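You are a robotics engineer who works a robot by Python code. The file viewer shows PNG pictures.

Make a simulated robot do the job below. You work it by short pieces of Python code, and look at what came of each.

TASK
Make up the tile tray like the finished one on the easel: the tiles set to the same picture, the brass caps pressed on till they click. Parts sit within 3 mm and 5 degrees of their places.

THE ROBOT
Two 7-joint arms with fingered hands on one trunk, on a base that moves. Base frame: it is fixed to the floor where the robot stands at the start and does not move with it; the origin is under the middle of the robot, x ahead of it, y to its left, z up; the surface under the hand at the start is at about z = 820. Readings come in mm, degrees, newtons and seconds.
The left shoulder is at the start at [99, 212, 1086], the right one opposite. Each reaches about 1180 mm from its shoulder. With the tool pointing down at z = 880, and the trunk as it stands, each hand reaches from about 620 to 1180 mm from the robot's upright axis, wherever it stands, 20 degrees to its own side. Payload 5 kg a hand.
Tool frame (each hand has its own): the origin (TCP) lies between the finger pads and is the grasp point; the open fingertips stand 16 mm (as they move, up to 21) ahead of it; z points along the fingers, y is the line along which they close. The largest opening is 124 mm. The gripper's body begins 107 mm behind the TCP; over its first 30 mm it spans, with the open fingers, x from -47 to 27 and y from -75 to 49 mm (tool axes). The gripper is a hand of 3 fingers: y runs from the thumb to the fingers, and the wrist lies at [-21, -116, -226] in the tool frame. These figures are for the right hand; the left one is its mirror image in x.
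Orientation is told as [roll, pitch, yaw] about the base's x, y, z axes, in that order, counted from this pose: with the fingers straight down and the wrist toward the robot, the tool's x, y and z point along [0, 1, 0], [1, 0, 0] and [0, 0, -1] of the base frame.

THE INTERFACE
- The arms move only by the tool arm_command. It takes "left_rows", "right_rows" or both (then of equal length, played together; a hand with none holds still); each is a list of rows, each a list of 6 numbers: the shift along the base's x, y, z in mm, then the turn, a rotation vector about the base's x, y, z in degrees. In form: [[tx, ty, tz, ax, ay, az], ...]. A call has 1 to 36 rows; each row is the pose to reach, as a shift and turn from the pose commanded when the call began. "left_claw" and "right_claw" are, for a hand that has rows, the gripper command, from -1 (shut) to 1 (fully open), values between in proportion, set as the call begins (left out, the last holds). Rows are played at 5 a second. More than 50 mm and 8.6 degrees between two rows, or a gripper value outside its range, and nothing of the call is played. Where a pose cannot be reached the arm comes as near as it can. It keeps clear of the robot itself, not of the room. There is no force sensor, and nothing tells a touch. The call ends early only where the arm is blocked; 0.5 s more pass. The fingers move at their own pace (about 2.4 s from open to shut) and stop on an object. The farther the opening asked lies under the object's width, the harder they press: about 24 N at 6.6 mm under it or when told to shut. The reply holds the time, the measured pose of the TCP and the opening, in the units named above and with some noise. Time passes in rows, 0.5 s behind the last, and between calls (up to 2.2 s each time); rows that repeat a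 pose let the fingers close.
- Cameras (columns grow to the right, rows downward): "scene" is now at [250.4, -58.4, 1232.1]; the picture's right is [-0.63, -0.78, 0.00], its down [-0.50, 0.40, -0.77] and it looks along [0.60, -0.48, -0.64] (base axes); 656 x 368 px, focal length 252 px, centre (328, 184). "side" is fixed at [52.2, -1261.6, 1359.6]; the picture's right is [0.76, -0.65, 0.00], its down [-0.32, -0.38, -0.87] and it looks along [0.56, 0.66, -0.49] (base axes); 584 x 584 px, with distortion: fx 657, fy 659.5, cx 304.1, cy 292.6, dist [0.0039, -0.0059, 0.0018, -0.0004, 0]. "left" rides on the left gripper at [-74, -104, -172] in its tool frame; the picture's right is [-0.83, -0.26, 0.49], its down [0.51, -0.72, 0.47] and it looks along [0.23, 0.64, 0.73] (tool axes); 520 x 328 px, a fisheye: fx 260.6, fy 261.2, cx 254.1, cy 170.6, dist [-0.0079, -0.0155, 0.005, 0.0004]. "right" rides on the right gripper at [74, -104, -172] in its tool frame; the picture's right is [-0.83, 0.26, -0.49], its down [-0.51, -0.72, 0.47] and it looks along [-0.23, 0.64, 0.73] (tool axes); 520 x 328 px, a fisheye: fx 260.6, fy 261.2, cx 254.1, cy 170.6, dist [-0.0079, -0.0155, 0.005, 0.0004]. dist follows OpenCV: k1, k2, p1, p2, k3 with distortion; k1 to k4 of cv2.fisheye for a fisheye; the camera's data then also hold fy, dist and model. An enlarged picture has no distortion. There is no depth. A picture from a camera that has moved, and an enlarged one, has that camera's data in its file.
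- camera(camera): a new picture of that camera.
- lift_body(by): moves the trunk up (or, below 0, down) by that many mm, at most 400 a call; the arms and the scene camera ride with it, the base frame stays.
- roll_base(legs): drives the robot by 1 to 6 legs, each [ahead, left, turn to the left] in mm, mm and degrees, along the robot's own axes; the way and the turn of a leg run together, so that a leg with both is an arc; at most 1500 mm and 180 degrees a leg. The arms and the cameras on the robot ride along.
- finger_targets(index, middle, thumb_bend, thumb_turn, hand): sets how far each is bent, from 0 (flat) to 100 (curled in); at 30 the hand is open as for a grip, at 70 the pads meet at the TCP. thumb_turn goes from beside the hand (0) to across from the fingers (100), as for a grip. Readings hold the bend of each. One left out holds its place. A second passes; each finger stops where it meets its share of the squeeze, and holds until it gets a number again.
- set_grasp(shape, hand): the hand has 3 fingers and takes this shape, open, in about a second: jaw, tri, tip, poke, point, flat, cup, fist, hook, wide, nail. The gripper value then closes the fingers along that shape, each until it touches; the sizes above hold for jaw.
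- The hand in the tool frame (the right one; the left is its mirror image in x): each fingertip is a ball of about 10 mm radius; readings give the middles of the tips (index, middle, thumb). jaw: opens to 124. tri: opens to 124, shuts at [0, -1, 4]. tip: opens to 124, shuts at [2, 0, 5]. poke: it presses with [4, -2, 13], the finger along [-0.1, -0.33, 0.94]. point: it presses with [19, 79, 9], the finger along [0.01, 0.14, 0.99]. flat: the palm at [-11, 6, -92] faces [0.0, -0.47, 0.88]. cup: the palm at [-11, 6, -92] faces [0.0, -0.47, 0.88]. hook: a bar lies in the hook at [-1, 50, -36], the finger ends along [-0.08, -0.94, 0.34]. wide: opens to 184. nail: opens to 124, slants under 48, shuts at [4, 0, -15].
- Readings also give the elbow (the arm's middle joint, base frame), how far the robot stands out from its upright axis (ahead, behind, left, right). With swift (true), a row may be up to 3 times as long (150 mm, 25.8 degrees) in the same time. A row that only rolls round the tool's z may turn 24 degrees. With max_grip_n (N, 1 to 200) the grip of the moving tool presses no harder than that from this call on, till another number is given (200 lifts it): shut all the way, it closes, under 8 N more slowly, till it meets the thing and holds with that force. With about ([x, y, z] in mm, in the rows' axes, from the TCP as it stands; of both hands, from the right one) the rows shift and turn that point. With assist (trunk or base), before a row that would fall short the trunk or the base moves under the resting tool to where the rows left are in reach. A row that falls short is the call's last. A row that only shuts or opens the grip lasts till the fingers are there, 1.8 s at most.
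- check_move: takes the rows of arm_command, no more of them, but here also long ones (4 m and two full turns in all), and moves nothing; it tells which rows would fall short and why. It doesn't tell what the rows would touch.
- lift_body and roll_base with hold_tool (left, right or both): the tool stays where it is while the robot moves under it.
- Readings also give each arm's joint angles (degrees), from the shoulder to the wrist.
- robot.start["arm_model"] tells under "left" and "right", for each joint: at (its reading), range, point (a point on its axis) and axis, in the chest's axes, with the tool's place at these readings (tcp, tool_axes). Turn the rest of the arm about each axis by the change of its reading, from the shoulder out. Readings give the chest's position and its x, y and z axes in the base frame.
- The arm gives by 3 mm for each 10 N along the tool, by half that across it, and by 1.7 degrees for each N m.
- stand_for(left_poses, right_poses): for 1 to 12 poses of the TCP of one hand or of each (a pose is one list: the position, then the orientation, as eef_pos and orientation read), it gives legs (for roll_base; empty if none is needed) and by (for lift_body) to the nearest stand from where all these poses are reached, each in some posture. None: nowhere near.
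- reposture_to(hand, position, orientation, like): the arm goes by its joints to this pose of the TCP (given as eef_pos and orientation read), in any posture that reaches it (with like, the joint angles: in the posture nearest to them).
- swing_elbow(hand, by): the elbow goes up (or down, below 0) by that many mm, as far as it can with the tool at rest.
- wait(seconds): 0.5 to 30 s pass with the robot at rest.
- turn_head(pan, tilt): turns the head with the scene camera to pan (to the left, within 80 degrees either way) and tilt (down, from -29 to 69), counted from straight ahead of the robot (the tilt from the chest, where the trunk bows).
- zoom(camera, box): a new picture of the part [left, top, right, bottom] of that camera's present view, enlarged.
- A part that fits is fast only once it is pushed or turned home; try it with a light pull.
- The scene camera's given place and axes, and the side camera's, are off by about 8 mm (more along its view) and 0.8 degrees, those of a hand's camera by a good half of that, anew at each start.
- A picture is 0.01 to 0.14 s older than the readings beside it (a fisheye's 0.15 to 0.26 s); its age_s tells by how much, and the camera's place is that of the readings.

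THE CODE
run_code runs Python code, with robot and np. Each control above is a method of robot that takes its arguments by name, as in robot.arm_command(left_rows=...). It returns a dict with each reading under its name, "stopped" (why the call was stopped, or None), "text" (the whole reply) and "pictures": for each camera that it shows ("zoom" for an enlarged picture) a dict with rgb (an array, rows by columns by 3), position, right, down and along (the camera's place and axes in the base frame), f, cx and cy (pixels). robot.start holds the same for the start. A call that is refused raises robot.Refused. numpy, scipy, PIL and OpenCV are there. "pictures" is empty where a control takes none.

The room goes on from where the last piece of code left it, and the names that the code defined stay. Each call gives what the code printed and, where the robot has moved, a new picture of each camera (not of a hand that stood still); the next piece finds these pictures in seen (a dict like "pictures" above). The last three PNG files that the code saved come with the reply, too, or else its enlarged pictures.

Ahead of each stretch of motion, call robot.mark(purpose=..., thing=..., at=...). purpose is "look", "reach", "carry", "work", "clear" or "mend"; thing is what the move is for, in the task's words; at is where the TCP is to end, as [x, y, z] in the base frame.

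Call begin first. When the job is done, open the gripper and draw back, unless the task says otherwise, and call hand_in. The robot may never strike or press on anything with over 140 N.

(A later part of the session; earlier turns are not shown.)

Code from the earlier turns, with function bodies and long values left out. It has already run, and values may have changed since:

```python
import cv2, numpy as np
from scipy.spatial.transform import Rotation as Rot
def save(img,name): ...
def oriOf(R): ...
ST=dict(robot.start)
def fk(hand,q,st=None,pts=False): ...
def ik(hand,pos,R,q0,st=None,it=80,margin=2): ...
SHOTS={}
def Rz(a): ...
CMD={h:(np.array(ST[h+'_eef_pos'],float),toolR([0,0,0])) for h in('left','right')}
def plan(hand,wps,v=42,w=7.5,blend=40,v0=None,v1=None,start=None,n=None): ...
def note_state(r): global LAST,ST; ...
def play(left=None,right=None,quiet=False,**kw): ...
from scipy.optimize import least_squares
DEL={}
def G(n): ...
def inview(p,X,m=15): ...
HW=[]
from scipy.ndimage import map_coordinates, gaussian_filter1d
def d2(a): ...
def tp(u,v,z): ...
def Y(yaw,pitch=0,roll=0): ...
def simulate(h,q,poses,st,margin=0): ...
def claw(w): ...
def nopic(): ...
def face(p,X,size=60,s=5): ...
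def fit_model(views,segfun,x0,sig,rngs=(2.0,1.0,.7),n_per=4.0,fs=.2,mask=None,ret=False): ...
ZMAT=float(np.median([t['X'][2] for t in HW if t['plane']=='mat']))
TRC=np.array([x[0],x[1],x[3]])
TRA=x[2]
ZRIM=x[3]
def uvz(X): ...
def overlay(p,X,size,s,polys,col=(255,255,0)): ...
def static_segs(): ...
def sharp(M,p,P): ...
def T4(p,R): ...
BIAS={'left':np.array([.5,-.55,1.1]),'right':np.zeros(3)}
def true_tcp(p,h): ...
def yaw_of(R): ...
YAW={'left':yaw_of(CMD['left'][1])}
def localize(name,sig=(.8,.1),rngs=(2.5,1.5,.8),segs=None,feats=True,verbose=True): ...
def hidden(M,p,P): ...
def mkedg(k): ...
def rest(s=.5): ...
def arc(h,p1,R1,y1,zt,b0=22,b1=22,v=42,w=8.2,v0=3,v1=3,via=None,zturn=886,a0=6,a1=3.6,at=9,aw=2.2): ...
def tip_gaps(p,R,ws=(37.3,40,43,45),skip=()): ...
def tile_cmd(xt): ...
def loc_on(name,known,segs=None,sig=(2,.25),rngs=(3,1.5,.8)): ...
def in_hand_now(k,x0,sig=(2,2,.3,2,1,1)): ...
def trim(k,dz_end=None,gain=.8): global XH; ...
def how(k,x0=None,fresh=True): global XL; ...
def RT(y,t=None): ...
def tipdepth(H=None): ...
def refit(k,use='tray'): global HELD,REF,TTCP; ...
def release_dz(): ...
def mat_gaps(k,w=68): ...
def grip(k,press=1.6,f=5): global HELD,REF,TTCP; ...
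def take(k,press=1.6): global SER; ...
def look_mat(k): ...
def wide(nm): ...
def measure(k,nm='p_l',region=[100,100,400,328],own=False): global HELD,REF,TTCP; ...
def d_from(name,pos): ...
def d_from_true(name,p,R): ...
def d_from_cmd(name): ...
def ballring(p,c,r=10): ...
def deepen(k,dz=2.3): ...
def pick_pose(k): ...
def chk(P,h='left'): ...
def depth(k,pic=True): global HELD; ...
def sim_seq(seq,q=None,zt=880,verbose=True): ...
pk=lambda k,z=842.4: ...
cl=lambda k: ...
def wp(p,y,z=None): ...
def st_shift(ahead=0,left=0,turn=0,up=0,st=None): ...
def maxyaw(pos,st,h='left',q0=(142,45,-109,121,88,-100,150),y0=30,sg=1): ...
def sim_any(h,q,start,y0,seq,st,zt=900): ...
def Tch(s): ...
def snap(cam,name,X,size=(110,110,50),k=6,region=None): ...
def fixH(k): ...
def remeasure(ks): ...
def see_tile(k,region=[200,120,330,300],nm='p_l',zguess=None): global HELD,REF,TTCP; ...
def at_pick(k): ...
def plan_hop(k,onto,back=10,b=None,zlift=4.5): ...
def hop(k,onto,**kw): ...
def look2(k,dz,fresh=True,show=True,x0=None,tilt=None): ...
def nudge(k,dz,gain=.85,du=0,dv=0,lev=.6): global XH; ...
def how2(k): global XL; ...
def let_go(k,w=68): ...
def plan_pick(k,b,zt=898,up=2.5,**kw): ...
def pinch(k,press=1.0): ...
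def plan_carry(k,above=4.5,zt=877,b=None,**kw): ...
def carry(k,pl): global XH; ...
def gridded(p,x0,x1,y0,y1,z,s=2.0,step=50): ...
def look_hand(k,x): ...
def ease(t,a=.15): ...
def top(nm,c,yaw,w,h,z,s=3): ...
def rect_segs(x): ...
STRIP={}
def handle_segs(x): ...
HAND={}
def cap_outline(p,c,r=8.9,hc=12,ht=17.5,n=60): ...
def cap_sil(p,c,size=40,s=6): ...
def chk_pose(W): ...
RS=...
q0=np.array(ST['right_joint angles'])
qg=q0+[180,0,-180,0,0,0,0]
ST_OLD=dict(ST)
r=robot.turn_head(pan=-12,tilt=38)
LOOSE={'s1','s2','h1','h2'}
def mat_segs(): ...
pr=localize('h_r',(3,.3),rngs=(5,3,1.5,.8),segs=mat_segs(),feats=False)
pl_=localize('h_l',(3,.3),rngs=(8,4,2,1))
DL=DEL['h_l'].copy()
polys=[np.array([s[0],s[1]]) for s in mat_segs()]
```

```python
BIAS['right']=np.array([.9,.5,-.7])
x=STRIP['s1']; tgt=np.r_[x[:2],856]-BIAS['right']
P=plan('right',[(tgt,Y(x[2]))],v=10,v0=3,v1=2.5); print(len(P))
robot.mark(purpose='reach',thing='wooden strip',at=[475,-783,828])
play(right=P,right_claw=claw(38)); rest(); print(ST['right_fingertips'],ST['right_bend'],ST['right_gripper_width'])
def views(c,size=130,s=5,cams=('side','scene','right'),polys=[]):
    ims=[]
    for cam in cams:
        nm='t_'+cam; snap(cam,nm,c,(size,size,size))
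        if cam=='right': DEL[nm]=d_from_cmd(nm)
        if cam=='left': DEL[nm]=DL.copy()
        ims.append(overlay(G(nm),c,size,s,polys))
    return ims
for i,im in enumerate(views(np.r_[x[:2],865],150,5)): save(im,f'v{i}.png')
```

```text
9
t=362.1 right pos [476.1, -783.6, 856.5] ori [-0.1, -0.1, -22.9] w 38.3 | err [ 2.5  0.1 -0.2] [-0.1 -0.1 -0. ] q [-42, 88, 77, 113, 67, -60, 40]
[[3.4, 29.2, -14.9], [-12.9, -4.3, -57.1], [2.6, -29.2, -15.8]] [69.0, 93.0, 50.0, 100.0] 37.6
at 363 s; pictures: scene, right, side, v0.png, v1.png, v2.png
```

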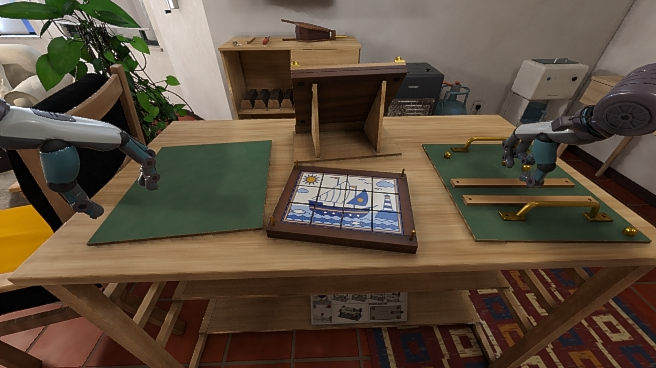

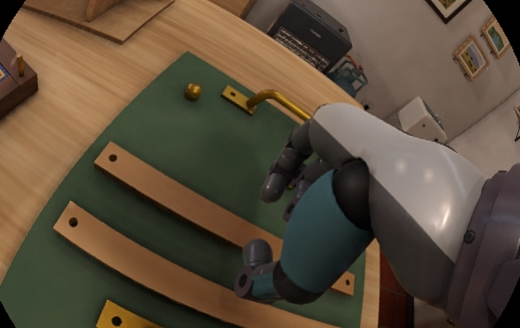

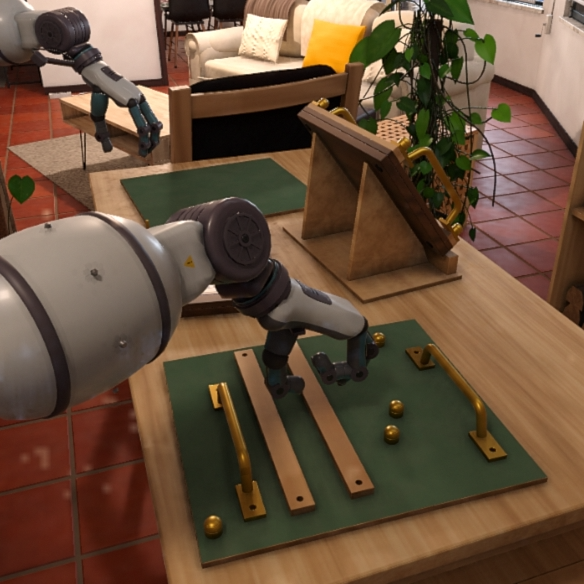

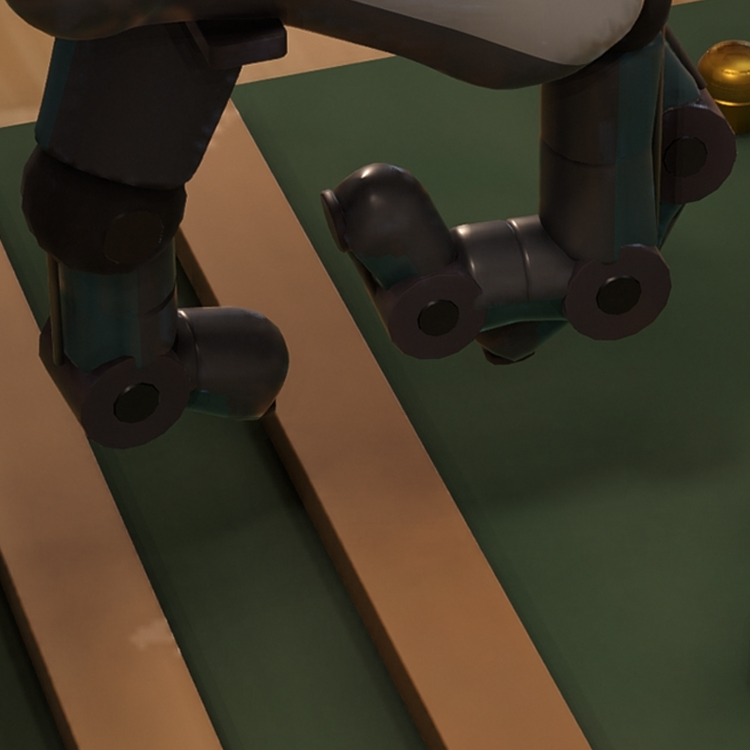

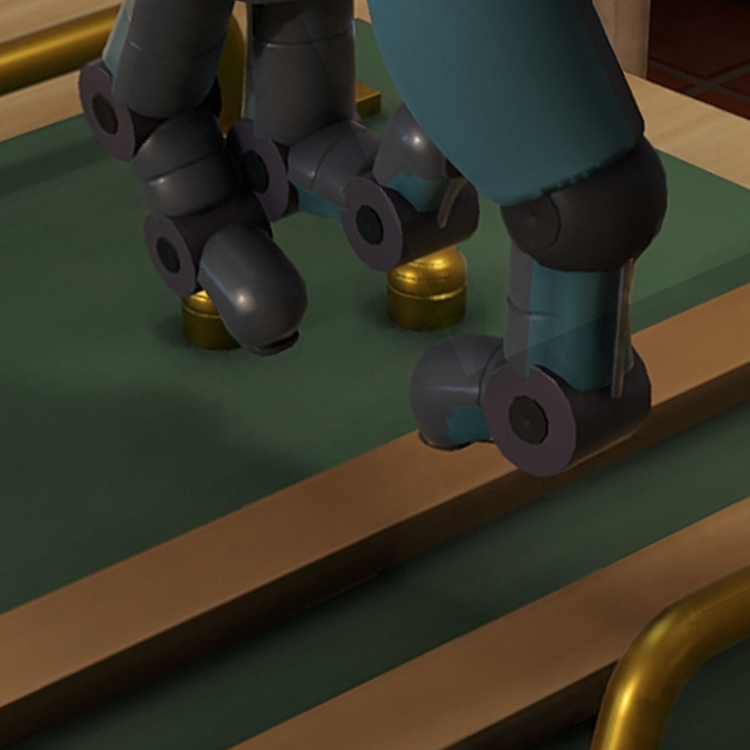

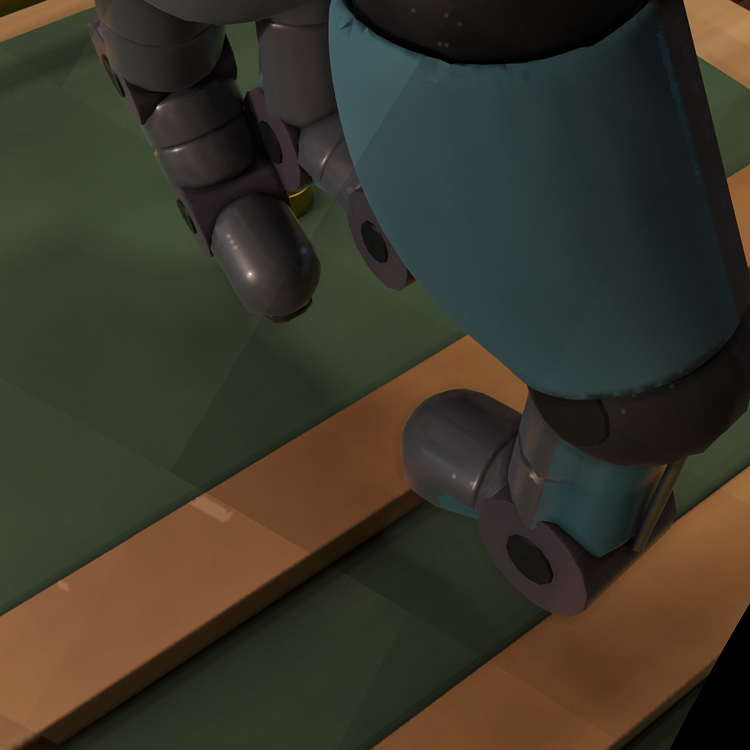

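```python
def fray(nm,c,size,s,px):
    p=G(nm); d=np.array(c)-p['position']; D=np.linalg.norm(d); d/=D; u=np.cross(d,[0,0,1.]); u/=np.linalg.norm(u); v=np.cross(u,d)
    X=np.array(c)+u*((px[0]+.5)/s-size/2)+v*(size/2-(px[1]+.5)/s); w=X-p['position']; return p['position'],w/np.linalg.norm(w)
def meet(R_):
    A=sum(np.eye(3)-np.outer(d,d) for o,d in R_); b=sum((np.eye(3)-np.outer(d,d))@o for o,d in R_); X=np.linalg.solve(A,b); return X,[round(float(np.linalg.norm(np.cross(X-o,d))),2) for o,d in R_]
cV=np.r_[STRIP['s1'][:2],865]
snap('right','t_right2',None,region=[0,20,340,328]); DEL['t_right2']=d_from_cmd('t_right2'); pr=localize('t_right2',(3,.3),rngs=(4,2,1.5,.8),segs=mat_segs(),feats=False)
tpos,tR=true_tcp(pr,'right'); print('true-cmd',(tpos-CMD['right'][0]).round(2)); DEL['t_right']=d_from_true('t_right',tpos,tR)
im=overlay(G('t_right'),cV,150,5,[]); 
tool=lambda X:((X-tpos)@tR).round(1)
DEL['t_right']=d_from_cmd('t_right'); tp0,tR0=true_tcp(G('t_right'),'right')
def rr(px):
    o,d=fray('t_right',cV,150,5,px); return tpos+tR@(tR0.T@(o-tp0)),tR@(tR0.T@d)
for nm,a,b in(('thumb joint',(528,419),(529,558)),('index dip',(168,254),(187,216)),('middle dip',(366,224),(374,242)),('thumb mcp',(537,222),(578,420)),('index nail',(275,350),(292,318))):
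    X,e=meet([fray('t_scene',cV,150,5,a),rr(b)]); print(nm,tool(X),e)
def onplane(o,d,xt):
    t=(xt-(o-tpos)@tR[:,0])/(d@tR[:,0]); return tool(o+t*d)
for nm,px,xt in(('thumb joint',(136,402),-10),('thumb nail edge',(274,408),-1),('thumb apex',(290,360),2.6),('mcp',(134,238),-12)): print(nm,onplane(*fray('t_side',cV,150,5,px),xt))
nopic()
```

```text
t_right2 d [-0.07  0.59 -0.39  0.09  0.07 -0.07] rim [ 0 62  0 55  0 80  0 54] div 207 of 227 feats 0
true-cmd [ 0.51  0.41 -0.47]
thumb joint [ 10.3 -54.  -24.7] [0.31, 0.31]
index dip [ 11.5  50.6 -20.7] [0.3, 0.3]
middle dip [ -4.4   7.  -38.2] [0.65, 0.65]
thumb mcp [ 11.8 -57.  -67.3] [0.6, 0.6]
index nail [ 3.4 26.  -5.1] [0.8, 0.8]
thumb joint [-10.  -51.6 -22.6]
thumb nail edge [ -1.  -21.2  -6.6]
thumb apex [  2.6 -16.6 -14.9]
mcp [-12.  -51.  -62.8]
at 363 s; pictures: n.png
```

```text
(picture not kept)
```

```python
BIAS['right']=np.array([.6,.4,-.5])
def near_strip(x,lat,along,z): return np.r_[x[:2],z]+d2(x[2])*lat+d2(x[2]+90)*along-BIAS['right']
x=STRIP['s1']; R=Y(x[2]); ZN=ZMAT-5.3
W=[(1,851),(2,843),(2.5,835),(3,829.5),(5.5,827.2),(9,826.5),(11.5,825),(12,823),(12,ZN-.7)]
P=[(near_strip(x,l,-3,z),R) for l,z in W]
robot.mark(purpose='reach',thing='wooden strip',at=P[-1][0].round().tolist())
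play(right=P); rest(); print(ST['right_fingertips'])
def right_pose(nm='h_r',segs=None,region=[0,20,340,328],sig=(3,.3),zmin=None,verbose=True):
    snap('right',nm,None,region=region); p,R=CMD['right']; p=p+BIAS['right']
    if zmin is not None: p[2]=max(p[2],zmin)
    DEL[nm]=d_from_true(nm,p,R); pr=localize(nm,sig,rngs=(4,2,1.5,.8),segs=segs or mat_segs(),feats=segs is None and False,verbose=verbose)
    tpos,tR=true_tcp(pr,'right'); print('true tcp',tpos.round(2),'-cmd',(tpos-CMD['right'][0]).round(2),oriOf(tR).round(2)); return pr,tpos,tR
LOOSE.discard('s1'); pr,tpos,tR=right_pose()
def fit_strip(V,x0,sig=(5,5,2,.05),rngs=(4,2,1,.7)):
    x,info=fit_model(V,rect_segs,np.r_[x0[:4],145.73,12.89],list(sig)+[.01,.01],rngs=rngs,mask=lambda p,P:sharp(SHOTS[p['name']],p,P) and not(p['cam'] in CMD and hidden(SHOTS[p['name']],p,P)))
    return x,info
snap('scene','h_sc',None,region=[430,150,610,230]); snap('side','h_sd',None,region=[220,330,390,520])
for k in('s1','s2'):
    x0=STRIP[k].copy(); x0[:2]+=d2(x0[2])[:2]*(7 if k=='s1' else 0)
    xs,info=fit_strip([G('h_sc'),G('h_sd')],x0); print(k,'moved lat',round((xs[:2]-STRIP[k][:2])@d2(xs[2])[:2],2),'along',round((xs[:2]-STRIP[k][:2])@d2(xs[2]+90)[:2],2),'yaw',round(xs[2]-STRIP[k][2],2),info['cnt'].tolist())
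    if k=='s1': XS1=xs
for i,im in enumerate(views(np.r_[tpos[:2],842],110,6,cams=('side','scene','right'))): save(im,f'v{i}.png')
```

```text
t=364.6 right pos [484.8, -789.8, 823.9] ori [-0.1, -0.3, -22.8] w 37.9 | err [1.  1.2 1.6] [-0.2 -0.2  0.1] q [-43, 90, 74, 110, 65, -55, 41]
[[3.4, 29.2, -14.9], [-12.9, -4.3, -57.1], [2.9, -29.4, -15.8]]
  h_r d [-1.59  0.46 -0.32  0.27  0.27 -0.01] rim [ 0 69  0 41  0  0  0  0] div 165 of 197 feats 0
true tcp [ 484.85 -789.9   821.84] -cmd [ 1.04  1.08 -0.46] [ -0.13  -0.35 -22.86]
s1 moved lat 6.77 along -0.3 yaw 0.04 [[6, 61, 6, 59], [6, 51, 2, 51]]
s2 moved lat 0.0 along -0.11 yaw 0.02 [[6, 72, 6, 39], [6, 70, 6, 72]]
at 365 s; pictures: scene, right, side, v0.png, v1.png, v2.png
```

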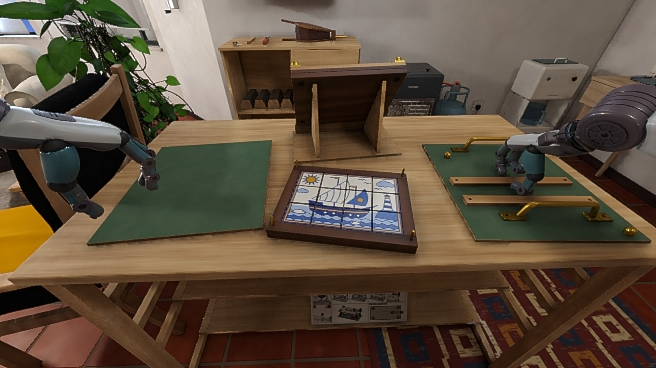

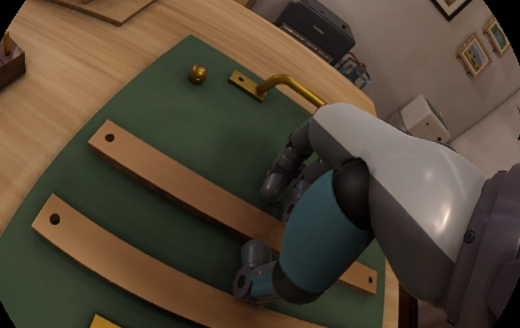

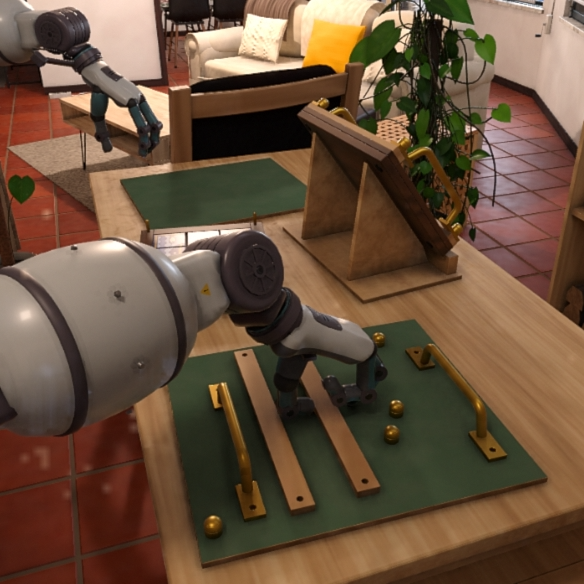

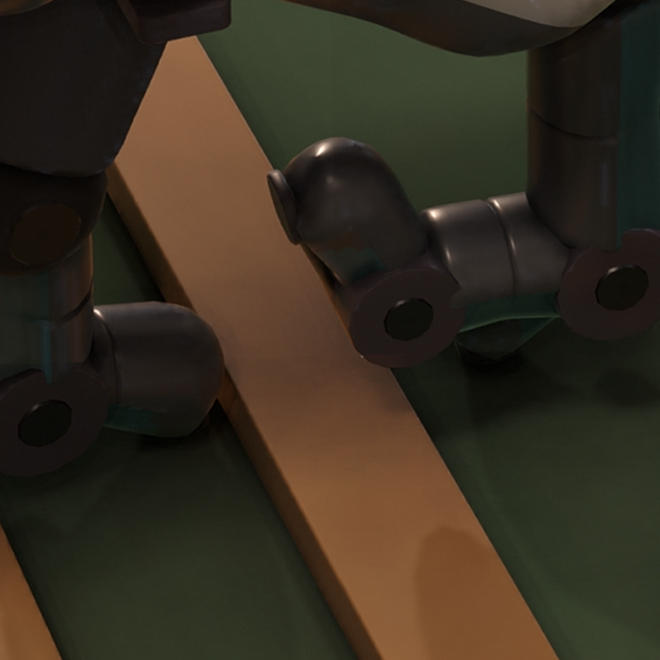

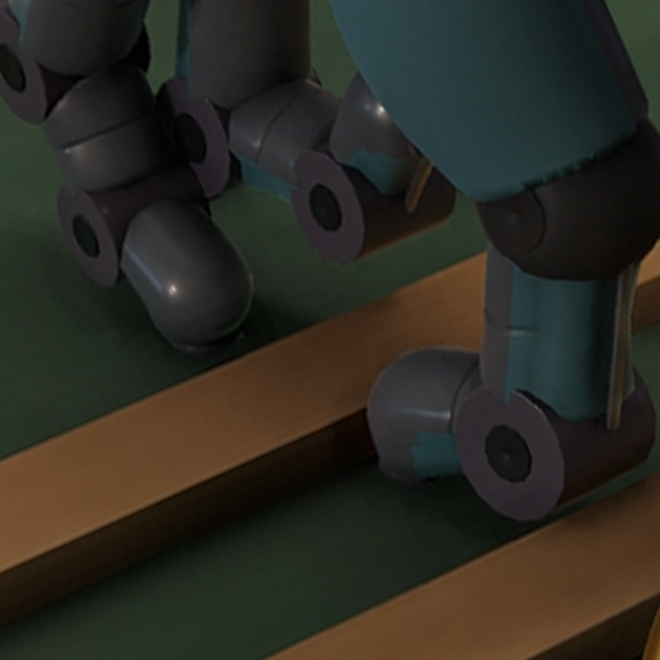

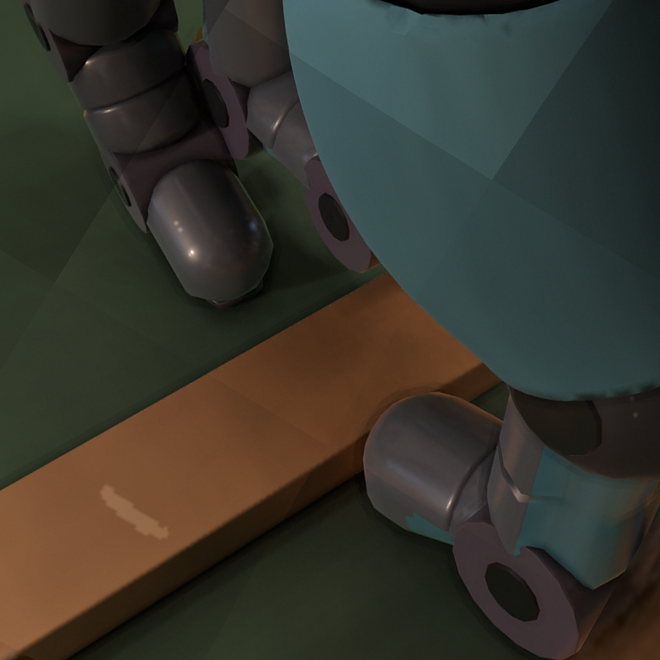

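```python
STRIP['s1']=XS1
p,R=CMD['right']
play(right=[(p+[0,0,d],R) for d in(-1.2,-1.6,-1.6,-1.6,-1.6,-1.2)],right_claw=-1,max_grip_n=5); print(ST['right_fingertips'],ST['right_bend'])
pr,tpos,tR=right_pose(zmin=821.3)
snap('scene','h_sc',None,region=[430,150,610,230]); snap('side','h_sd',None,region=[220,330,390,520])
def Ts(x):
    """strip or handle frame: x along it (u), y across (v), z up; x=[cx,cy,z,yaw,slope along,roll across]"""
    R=Rz(x[3]-90)@Rot.from_euler('y',-x[4],degrees=True).as_matrix()@Rot.from_euler('x',x[5],degrees=True).as_matrix(); return T4(np.array(x[:3]),R)
def sT(T):
    R=T[:3,:3]; yaw=np.degrees(np.arctan2(R[1,0],R[0,0]))+90; sl=np.degrees(np.arcsin(R[2,0])); ro=np.degrees(np.arctan2(R[2,1],R[2,2])); return np.r_[T[:3,3],(yaw+180)%360-180,sl,ro]
def strip6(x):
    T=Ts(x); c=T[:3,3]; u,v,n=T[:3,:3].T; hu,hv=145.73,12.89; S=[]
    for sg in(1,-1):
        S.append((c+sg*hu*u-hv*v,c+sg*hu*u+hv*v,sg*u,{})); S.append((c+sg*hv*v-hu*u,c+sg*hv*v+hu*u,sg*v,{}))
    return S
okpt=lambda p,P:sharp(SHOTS[p['name']],p,P) and not(p['cam'] in CMD and hidden(SHOTS[p['name']],p,P))
def fit6(V,x0,segs=strip6,sig=(3,3,3,2,2,3),rngs=(3,2,1,.7),n_per=3.):
    x,info=fit_model(V,segs,x0,sig,rngs=rngs,mask=okpt,n_per=n_per); return x,info
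x=STRIP['s1']; x0=np.r_[x[:2]+d2(x[2])[:2]*4.5,838.3,x[2],0,0]
XS,info=fit6([G('h_sc'),G('h_sd'),pr],x0,rngs=(4,2,1,.7)); print(XS.round(2),info['cnt'].tolist())
HR=np.linalg.inv(T4(tpos,tR))@Ts(XS); print('in hand',HR[:3,3].round(2))
for i,im in enumerate(views(np.r_[tpos[:2],842],110,6,cams=('side','scene','right'))): save(im,f'v{i}.png')
```

```text
t=366.8 right pos [487.0, -791.1, 823.0] ori [-0.1, -0.5, -22.9] w 22.2 | err [ 3.2 -0.1  1.9] [-0.3 -0.4 -0. ] q [-43, 90, 74, 110, 64, -55, 41]
[[4.8, 17.0, -14.9], [-12.9, -4.3, -57.1], [3.2, -26.3, -16.0]] [73.0, 93.0, 50.0, 100.0]
  h_r d [-0.97 -0.08 -0.09  0.39  0.27  0.09] rim [ 0 71  0 40  0  0  0  0] div 167 of 196 feats 0
true tcp [ 485.82 -790.36  821.85] -cmd [2.   0.62 0.75] [ -0.04  -0.48 -22.88]
[ 483.52 -787.96  837.99  -22.47    0.21    0.14] [[0, 79, 8, 83], [8, 52, 5, 68], [0, 56, 8, 45]]
in hand [  1.31  -2.91 -16.16]
at 367 s; pictures: scene, right, side, v0.png, v1.png, v2.png
```

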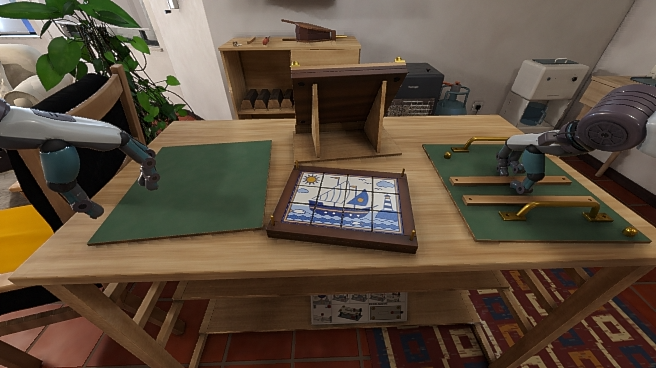

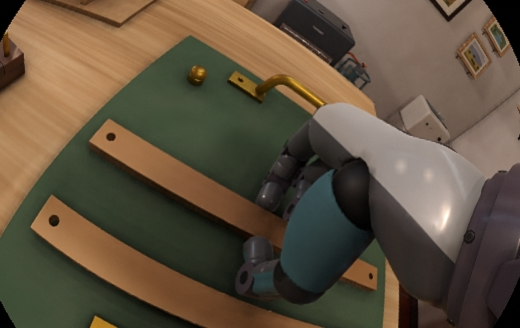

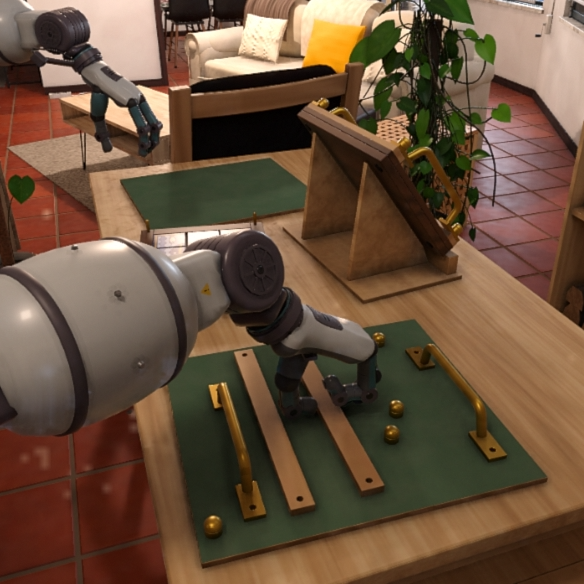

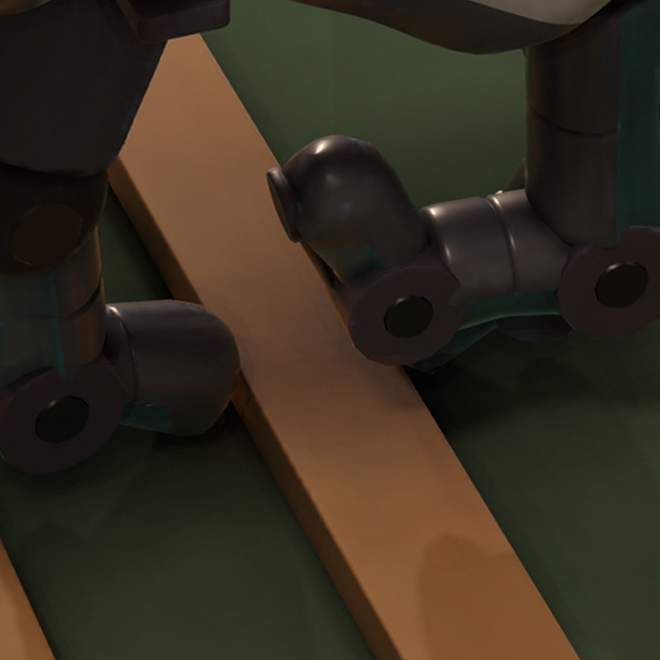

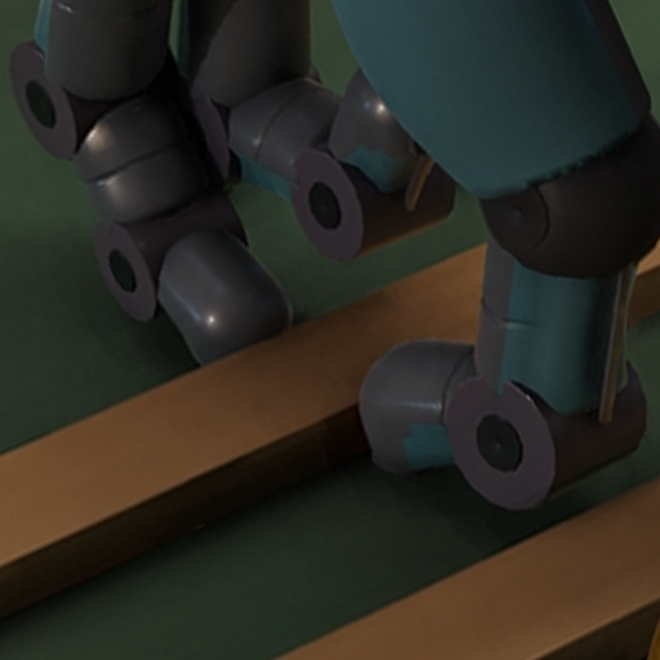

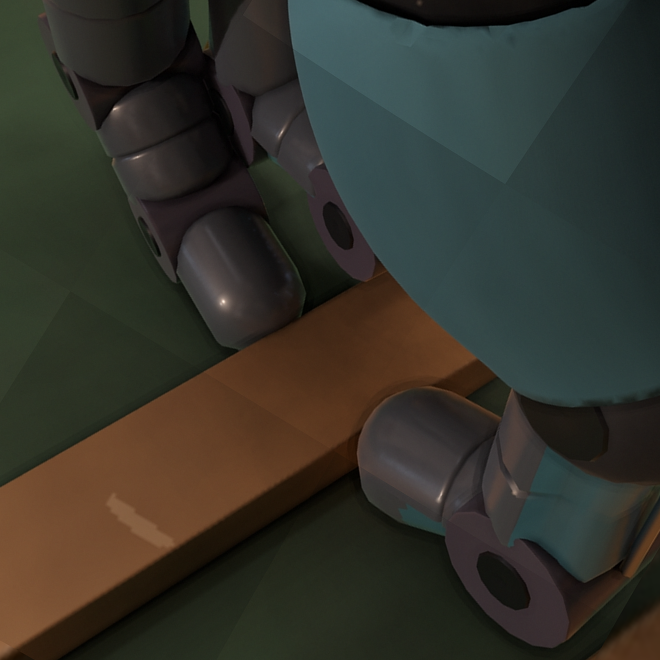

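```python
p,R=CMD['right']; robot.mark(purpose='carry',thing='wooden strip',at=np.array(tp(0,100.6,843)).round().tolist())
play(right=[(p+[0,0,d],R) for d in(.6,1.5,3.5,7,10)]); rest(); print(ST['right_fingertips'])
pr,tpos,tR=right_pose()
snap('scene','h_sc',None,region=[430,150,610,230]); snap('side','h_sd',None,region=[220,330,390,520])
x0=sT(T4(tpos,tR)@HR); print('expected',x0.round(2))
XS,info=fit6([G('h_sc'),G('h_sd'),pr],x0,rngs=(5,3,2,1,.7)); print(XS.round(2),info['cnt'].tolist())
HRn=np.linalg.inv(T4(tpos,tR))@Ts(XS); print('in hand',HRn[:3,3].round(2))
out=lambda x,segs=strip6:[np.array([s[0],s[1]]) for s in segs(x)]
save(np.vstack([overlay(G(n),XS[:3],330,3.3,out(XS))[300:800] for n in('h_sc','h_r')]),'a.png')
save(overlay(G('h_sd'),XS[:3],260,3.5,out(XS)),'b.png')
```

```text
t=368.4 right pos [485.1, -790.3, 831.6] ori [-0.1, -0.1, -22.8] w 20.6 | err [1.3 0.7 0.5] [-0.1 -0.1  0.1] q [-42, 90, 74, 111, 65, -56, 40]
[[5.0, 17.1, -14.0], [-12.8, -2.9, -69.4], [2.7, -24.3, -17.0]]
  h_r d [-1.96  0.74  0.45  0.15  0.23 -0.09] rim [ 0 72  0 41  0  0  0  0] div 167 of 199 feats 0
true tcp [ 484.62 -789.99  829.58] -cmd [ 0.8   1.   -1.52] [ -0.18  -0.21 -22.85]
expected [ 482.41 -787.57  845.73  -22.44    0.35   -0.13]
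[ 484.08 -787.5   845.98  -21.43   -0.45   -1.18] [[8, 80, 8, 80], [8, 73, 4, 67], [0, 55, 0, 48]]
in hand [  2.03  -1.4  -16.41]
at 369 s; pictures: scene, right, side, a.png, b.png
```

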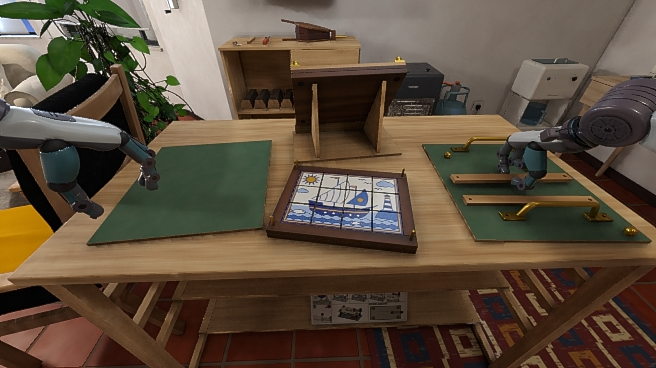

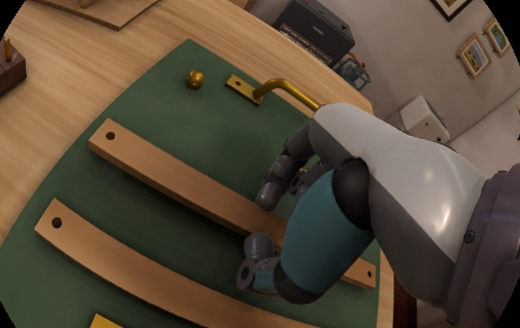

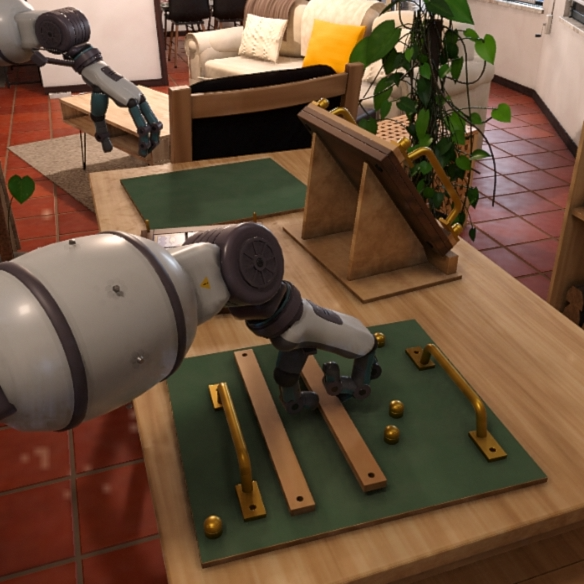

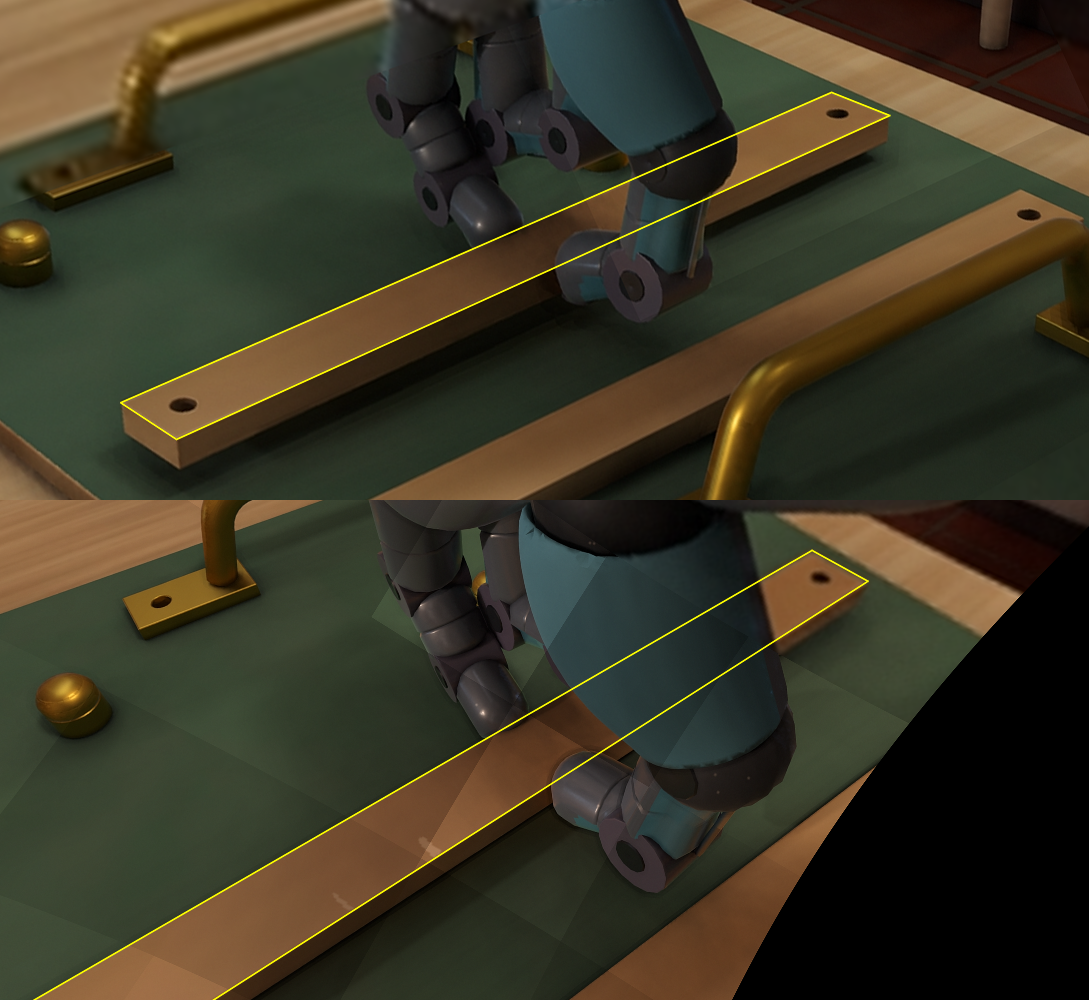

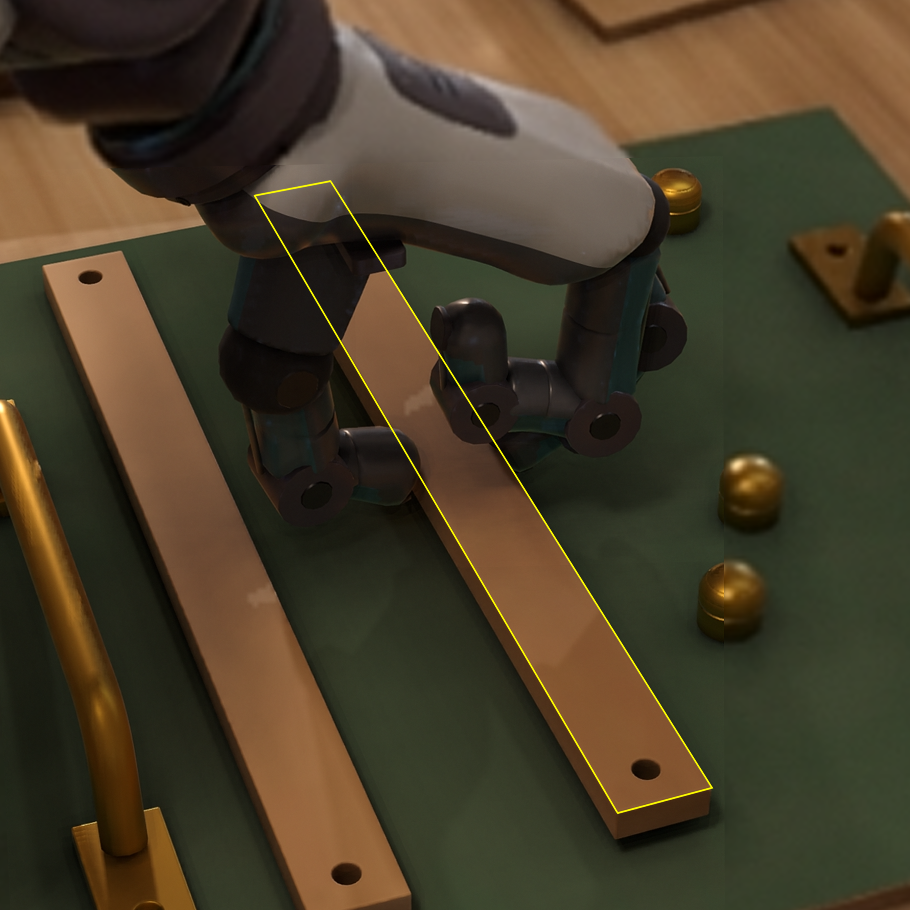

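```python
HR=HRn; BIAS['right']=np.array([.8,.9,-1.0]); TS_=10.5; ZPIN=870.6
def tcp_for_r(x): T=Ts(x)@np.linalg.inv(HR); return T[:3,3],T[:3,:3]
def plan_r(xt,zt,**kw):
    p,R=tcp_for_r(xt); y=yaw_of(R); kw=dict(dict(v=36,w=7,v0=4,v1=2,zturn=850,a0=5,a1=2.5,at=6,aw=1.8,b0=25,b1=8),**kw)
    P=arc('right',p-BIAS['right'],R,y,zt,**kw); print(len(P),'rows to',P[-1][0].round(1),oriOf(R).round(1),simulate('right',np.array(ST['right_joint angles']),P,ST)); return P,y
xt=np.r_[np.array(tp(0,100.6,0))[:2],ZPIN+6+TS_,TRA,0,0]
P,y=plan_r(xt,877)
print(np.array([np.r_[p,yaw_of(R)] for p,R in P]).round(0))
if chk(P,'right'):
    robot.mark(purpose='carry',thing='wooden strip',at=np.array(tp(0,100.6,841)).round().tolist())
    play(right=P); YAW['right']=y; rest(); print(ST['right_fingertips'],ST['right_elbow'])
```

```text
21 rows to [ 658.  -426.3  871.8] [ -0.6  -1.4 -32.1] (array([-43.35, 132.16,  77.69, 113.82,  56.07, -83.06,  91.35]), 0.3, 37, 185, 5)
[[ 484. -791.  835.  -23.]
 [ 484. -791.  844.  -23.]
 [ 484. -791.  856.  -23.]
 [ 486. -787.  870.  -23.]
 [ 491. -776.  876.  -23.]
 [ 499. -759.  877.  -24.]
 [ 510. -737.  877.  -24.]
 [ 523. -710.  877.  -25.]
 [ 537. -679.  877.  -26.]
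 [ 552. -647.  877.  -27.]
 [ 567. -616.  877.  -27.]
 [ 582. -584.  877.  -28.]
 [ 598. -553.  877.  -29.]
 [ 613. -522.  877.  -30.]
 [ 626. -493.  877.  -31.]
 [ 638. -469.  877.  -31.]
 [ 646. -451.  877.  -32.]
 [ 653. -437.  877.  -32.]
 [ 657. -429.  877.  -32.]
 [ 658. -426.  874.  -32.]
 [ 658. -426.  872.  -32.]]
every row is in reach
t=373.5 right pos [659.2, -424.8, 870.5] ori [-0.6, -1.7, -32.2] w 20.8 | err [ 1.2  1.5 -1.3] [-0.2 -0.3 -0.1] q [-44, 132, 79, 114, 56, -84, 91]
[[5.0, 17.1, -14.0], [-12.8, -2.9, -69.4], [2.7, -24.3, -17.0]] [262.1, -712.7, 1137.6]
at 374 s; pictures: scene, right, side
```

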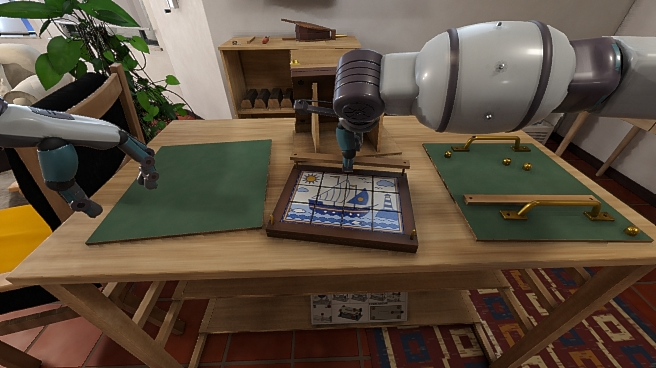

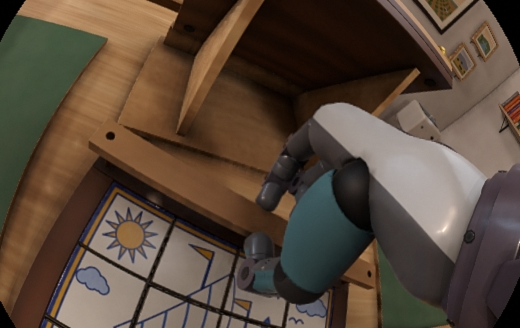

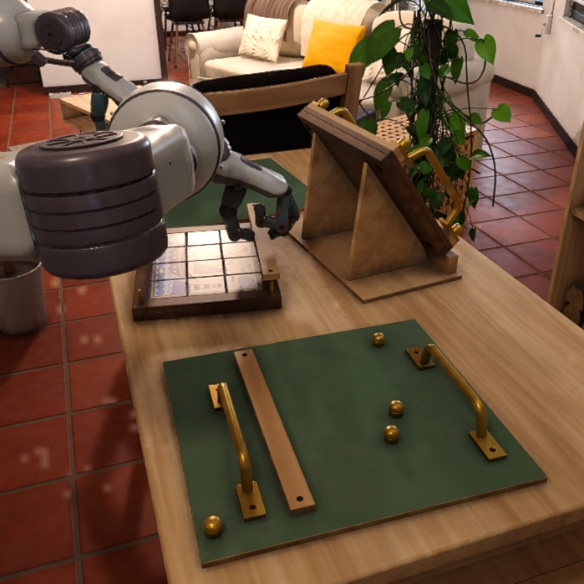

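```python
def pin_lines(P):
    return [np.array([np.r_[P[:2],ZRIM],np.r_[P[:2],ZPIN]])]
def ring(c,r,T=None,n=24):
    t=np.linspace(0,2*np.pi,n); return np.array(c)+r*np.c_[np.cos(t),np.sin(t),0*t]
def tray_views(cams=('scene','side','left','right')):
    c=np.r_[TRC[:2],865]; V=[]
    for cam in cams:
        nm='h_'+cam
        if cam=='scene': snap(cam,nm,c,(380,380,90)); v=localize(nm,(.6,.04),verbose=False)
        elif cam=='side': snap(cam,nm,c,(380,380,90)); v=localize(nm,(.05,.005),verbose=False)
        elif cam=='left': snap(cam,nm,None,region=[255,0,460,120]); DEL[nm]=d_from_cmd(nm)+DLD; v=localize(nm,(1.5,.2),rngs=(4,2,1),verbose=False)
        else:
            snap(cam,nm,None,region=[20,60,400,328]); p,R=CMD['right']; DEL[nm]=d_from_true(nm,p+BIAS['right'],R); v=localize(nm,(2,.3),rngs=(4,2,1.5,.8))
        V.append(v)
    return V
DLD=np.array([1.85,2.17,-.21,.02,-.41,-.21])
def hole_offsets(x,half,targets,th):
    T=Ts(x); o=[]
    for s,P in zip((-1,1),targets):
        b=T[:3,:3]@np.array([s*half,0,-th])+T[:3,3]; e=uvz(b)-uvz(np.r_[P[:2],ZPIN]); o.append(e.round(2))
    return o
def look_strip(v_,x0=None,cams=('scene','side','left','right'),show=True):
    global XS,HR
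    V=tray_views(cams); tg=[np.array(tp(s*134.3,v_,ZPIN)) for s in(-1,1)]
    if 'right' in cams: tpos,tR=true_tcp(V[-1],'right'); print('true-cmd',(tpos-CMD['right'][0]).round(2),oriOf(tR).round(2))
    else: tpos,tR=CMD['right'][0]+BIAS['right'],CMD['right'][1]
    x0=sT(T4(tpos,tR)@HR) if x0 is None else x0
    XS,info=fit6(V,x0,rngs=(3,2,1,.7)); print('expected',x0.round(2),'\nfound   ',XS.round(2),info['cnt'].tolist(),'sd',info['sd'].round(2))
    print('hole bottoms from the pin tops (u,v,z): left',*hole_offsets(XS,134.2,tg,TS_))
    if show:
        T=Ts(XS); ims=[]
        for s,P in zip((-1,1),tg):
            h=T[:3,:3]@np.array([s*134.2,0,0])+T[:3,3]
            ims.append(np.hstack([overlay(p,P,64,5,out(XS)+[ring(h,3.6)]+[(pl,(0,255,255)) for pl in pin_lines(P)]) for p in V]))
        save(np.vstack(ims),'a.png')
    return V
V=look_strip(100.6)
```

```text
h_right d [-0.26 -0.86 -1.68  0.09 -0.06  0.56] rim [18  4  2  0  9 24 38  0] div 0 of 0 feats 27
true-cmd [1.4  2.65 0.19] [ -0.17  -1.58 -32.45]
expected [ 658.95 -420.9   888.3   -31.02   -0.43    0.19] 
found    [ 658.5  -421.12  888.26  -30.62   -1.23   -0.76] [[8, 26, 2, 19], [5, 39, 0, 86], [0, 12, 0, 5], [0, 63, 0, 61]] sd [0.06 0.09 0.05 0.02 0.03 0.16]
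hole bottoms from the pin tops (u,v,z): left [-1.37 -1.04 10.04] [-1.63 -0.64  4.3 ]
at 374 s; pictures: a.png
```

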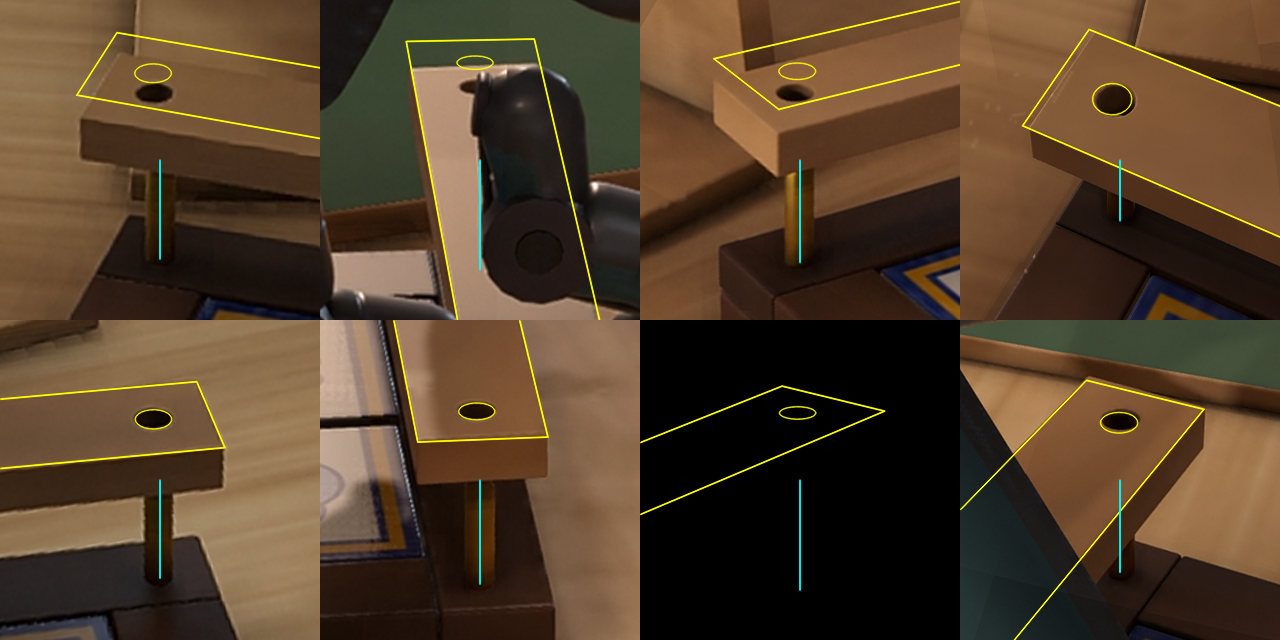

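```python
def dark_spot(p,X,size=26,s=10,dia=7.2,thr=.66):
    """ray through the middle of the hole that shows nearest to X"""
    im=face(p,X,size,s).astype(np.float32); g=cv2.GaussianBlur(im.mean(2),(0,0),1.6)
    d=np.array(X)-p['position']; d/=np.linalg.norm(d); se=abs(d[2]); n=g.shape[0]; a=dia*s/2; b=a*se
    yy,xx=np.mgrid[-70:71,-70:71]; rr_=np.hypot(xx/a,yy/b); rr2=np.hypot(xx/(a+17),yy/(b+15))
    kin=(rr_<.85).astype(np.float32); kout=((rr_>1.15)&(rr2<1)).astype(np.float32)
    fi=cv2.filter2D(g,-1,kin/kin.sum()); fo=cv2.filter2D(g,-1,kout/kout.sum()); sc=(fo-fi)/(fo+8); sc[:45]=sc[-45:]=0; sc[:,:45]=0; sc[:,-45:]=0
    j,i=np.unravel_index(sc.argmax(),sc.shape); best_=sc.max()
    if best_<.25: return None
    cx,cy=float(i),float(j)
    for it in range(2):
        t=np.linspace(0,2*np.pi,48,endpoint=False); k=np.linspace(.55,1.5,58); U=cx+np.outer(np.cos(t)*a,k); W=cy+np.outer(np.sin(t)*b,k)
        pr=cv2.remap(g,U.astype(np.float32),W.astype(np.float32),cv2.INTER_LINEAR); gr=gaussian_filter1d(pr,2,axis=1,order=1); kk=k[gr.argmax(1)]
        A=np.c_[np.cos(t),np.sin(t),np.ones(48)]; sol=least_squares(lambda v:A@v-kk,[0,0,1],loss='cauchy',f_scale=.04); cx+=sol.x[0]*a; cy+=sol.x[1]*b
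    u=np.cross(d,[0,0,1.]); u/=np.linalg.norm(u); v=np.cross(u,d); Q=np.array(X)+u*((cx+.5)/s-size/2)+v*(size/2-(cy+.5)/s); w=Q-p['position']
    return p['position'],w/np.linalg.norm(w),round(float(best_),2),round(float(sol.x[2]),2),round(float((np.abs(sol.fun)<.08).mean()),2)
def hole3(V,X,use,**kw):
    R_=[];tag=[]
    for p in V:
        if p['cam'] not in use or not inview(p,X,30): continue
        r=dark_spot(p,X,**kw)
        if r and r[4]>.55: R_.append(r[:2]); tag.append((p['cam'],)+r[2:])
    if len(R_)<2: print('  hole seen by',tag,'only'); return None,R_
    Xh,e=meet(R_); print('  hole',uvz(Xh).round(2),e,tag); return Xh,R_
def strip_by_holes(V,x0,v_,useL=('scene','left'),useR=('scene','side')):
    global XS
    T=Ts(x0); H=[hole3(V,T[:3,:3]@np.array([s*134.2,0,0])+T[:3,3],u)[0] for s,u in((-1,useL),(1,useR))]
    if H[0] is None or H[1] is None: return None
    d=H[1]-H[0]; XS=np.r_[(H[0]+H[1])/2,np.degrees(np.arctan2(d[1],d[0]))+90,np.degrees(np.arcsin(d[2]/np.linalg.norm(d))),x0[5]]
    print('length',np.linalg.norm(d).round(2),XS.round(2),'hole bottoms from the pin tops:',*hole_offsets(XS,134.2,[np.array(tp(s*134.3,v_,ZPIN)) for s in(-1,1)],TS_)); return XS
def show_strip(V,v_):
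    T=Ts(XS); ims=[]
    for s in(-1,1):
        P=np.array(tp(s*134.3,v_,ZPIN)); h=T[:3,:3]@np.array([s*134.2,0,0])+T[:3,3]
        ims.append(np.hstack([overlay(p,P,64,5,out(XS)+[ring(h,3.6)]+[(pl,(0,255,255)) for pl in pin_lines(P)]) for p in V]))
    save(np.vstack(ims),'a.png')
x0=XS.copy(); x0[2]-=2; x0[4]=-.3; x0[5]=0
strip_by_holes(V,x0,100.6); show_strip(V,100.6)
```

```text
hole [-135.46  100.57  885.99] [0.02, 0.02] [('scene', 0.78, 1.01, 0.98), ('left', 0.72, 1.02, 0.94)]
  hole [132.85 100.06 885.56] [0.04, 0.04] [('scene', 0.82, 1.03, 1.0), ('side', 0.74, 1.03, 1.0)]
length 268.31 [ 658.87 -421.31  885.77  -30.81   -0.09    0.  ] hole bottoms from the pin tops: [-1.22 -0.03  4.89] [-1.42 -0.54  4.46]
at 374 s; pictures: a.png
```

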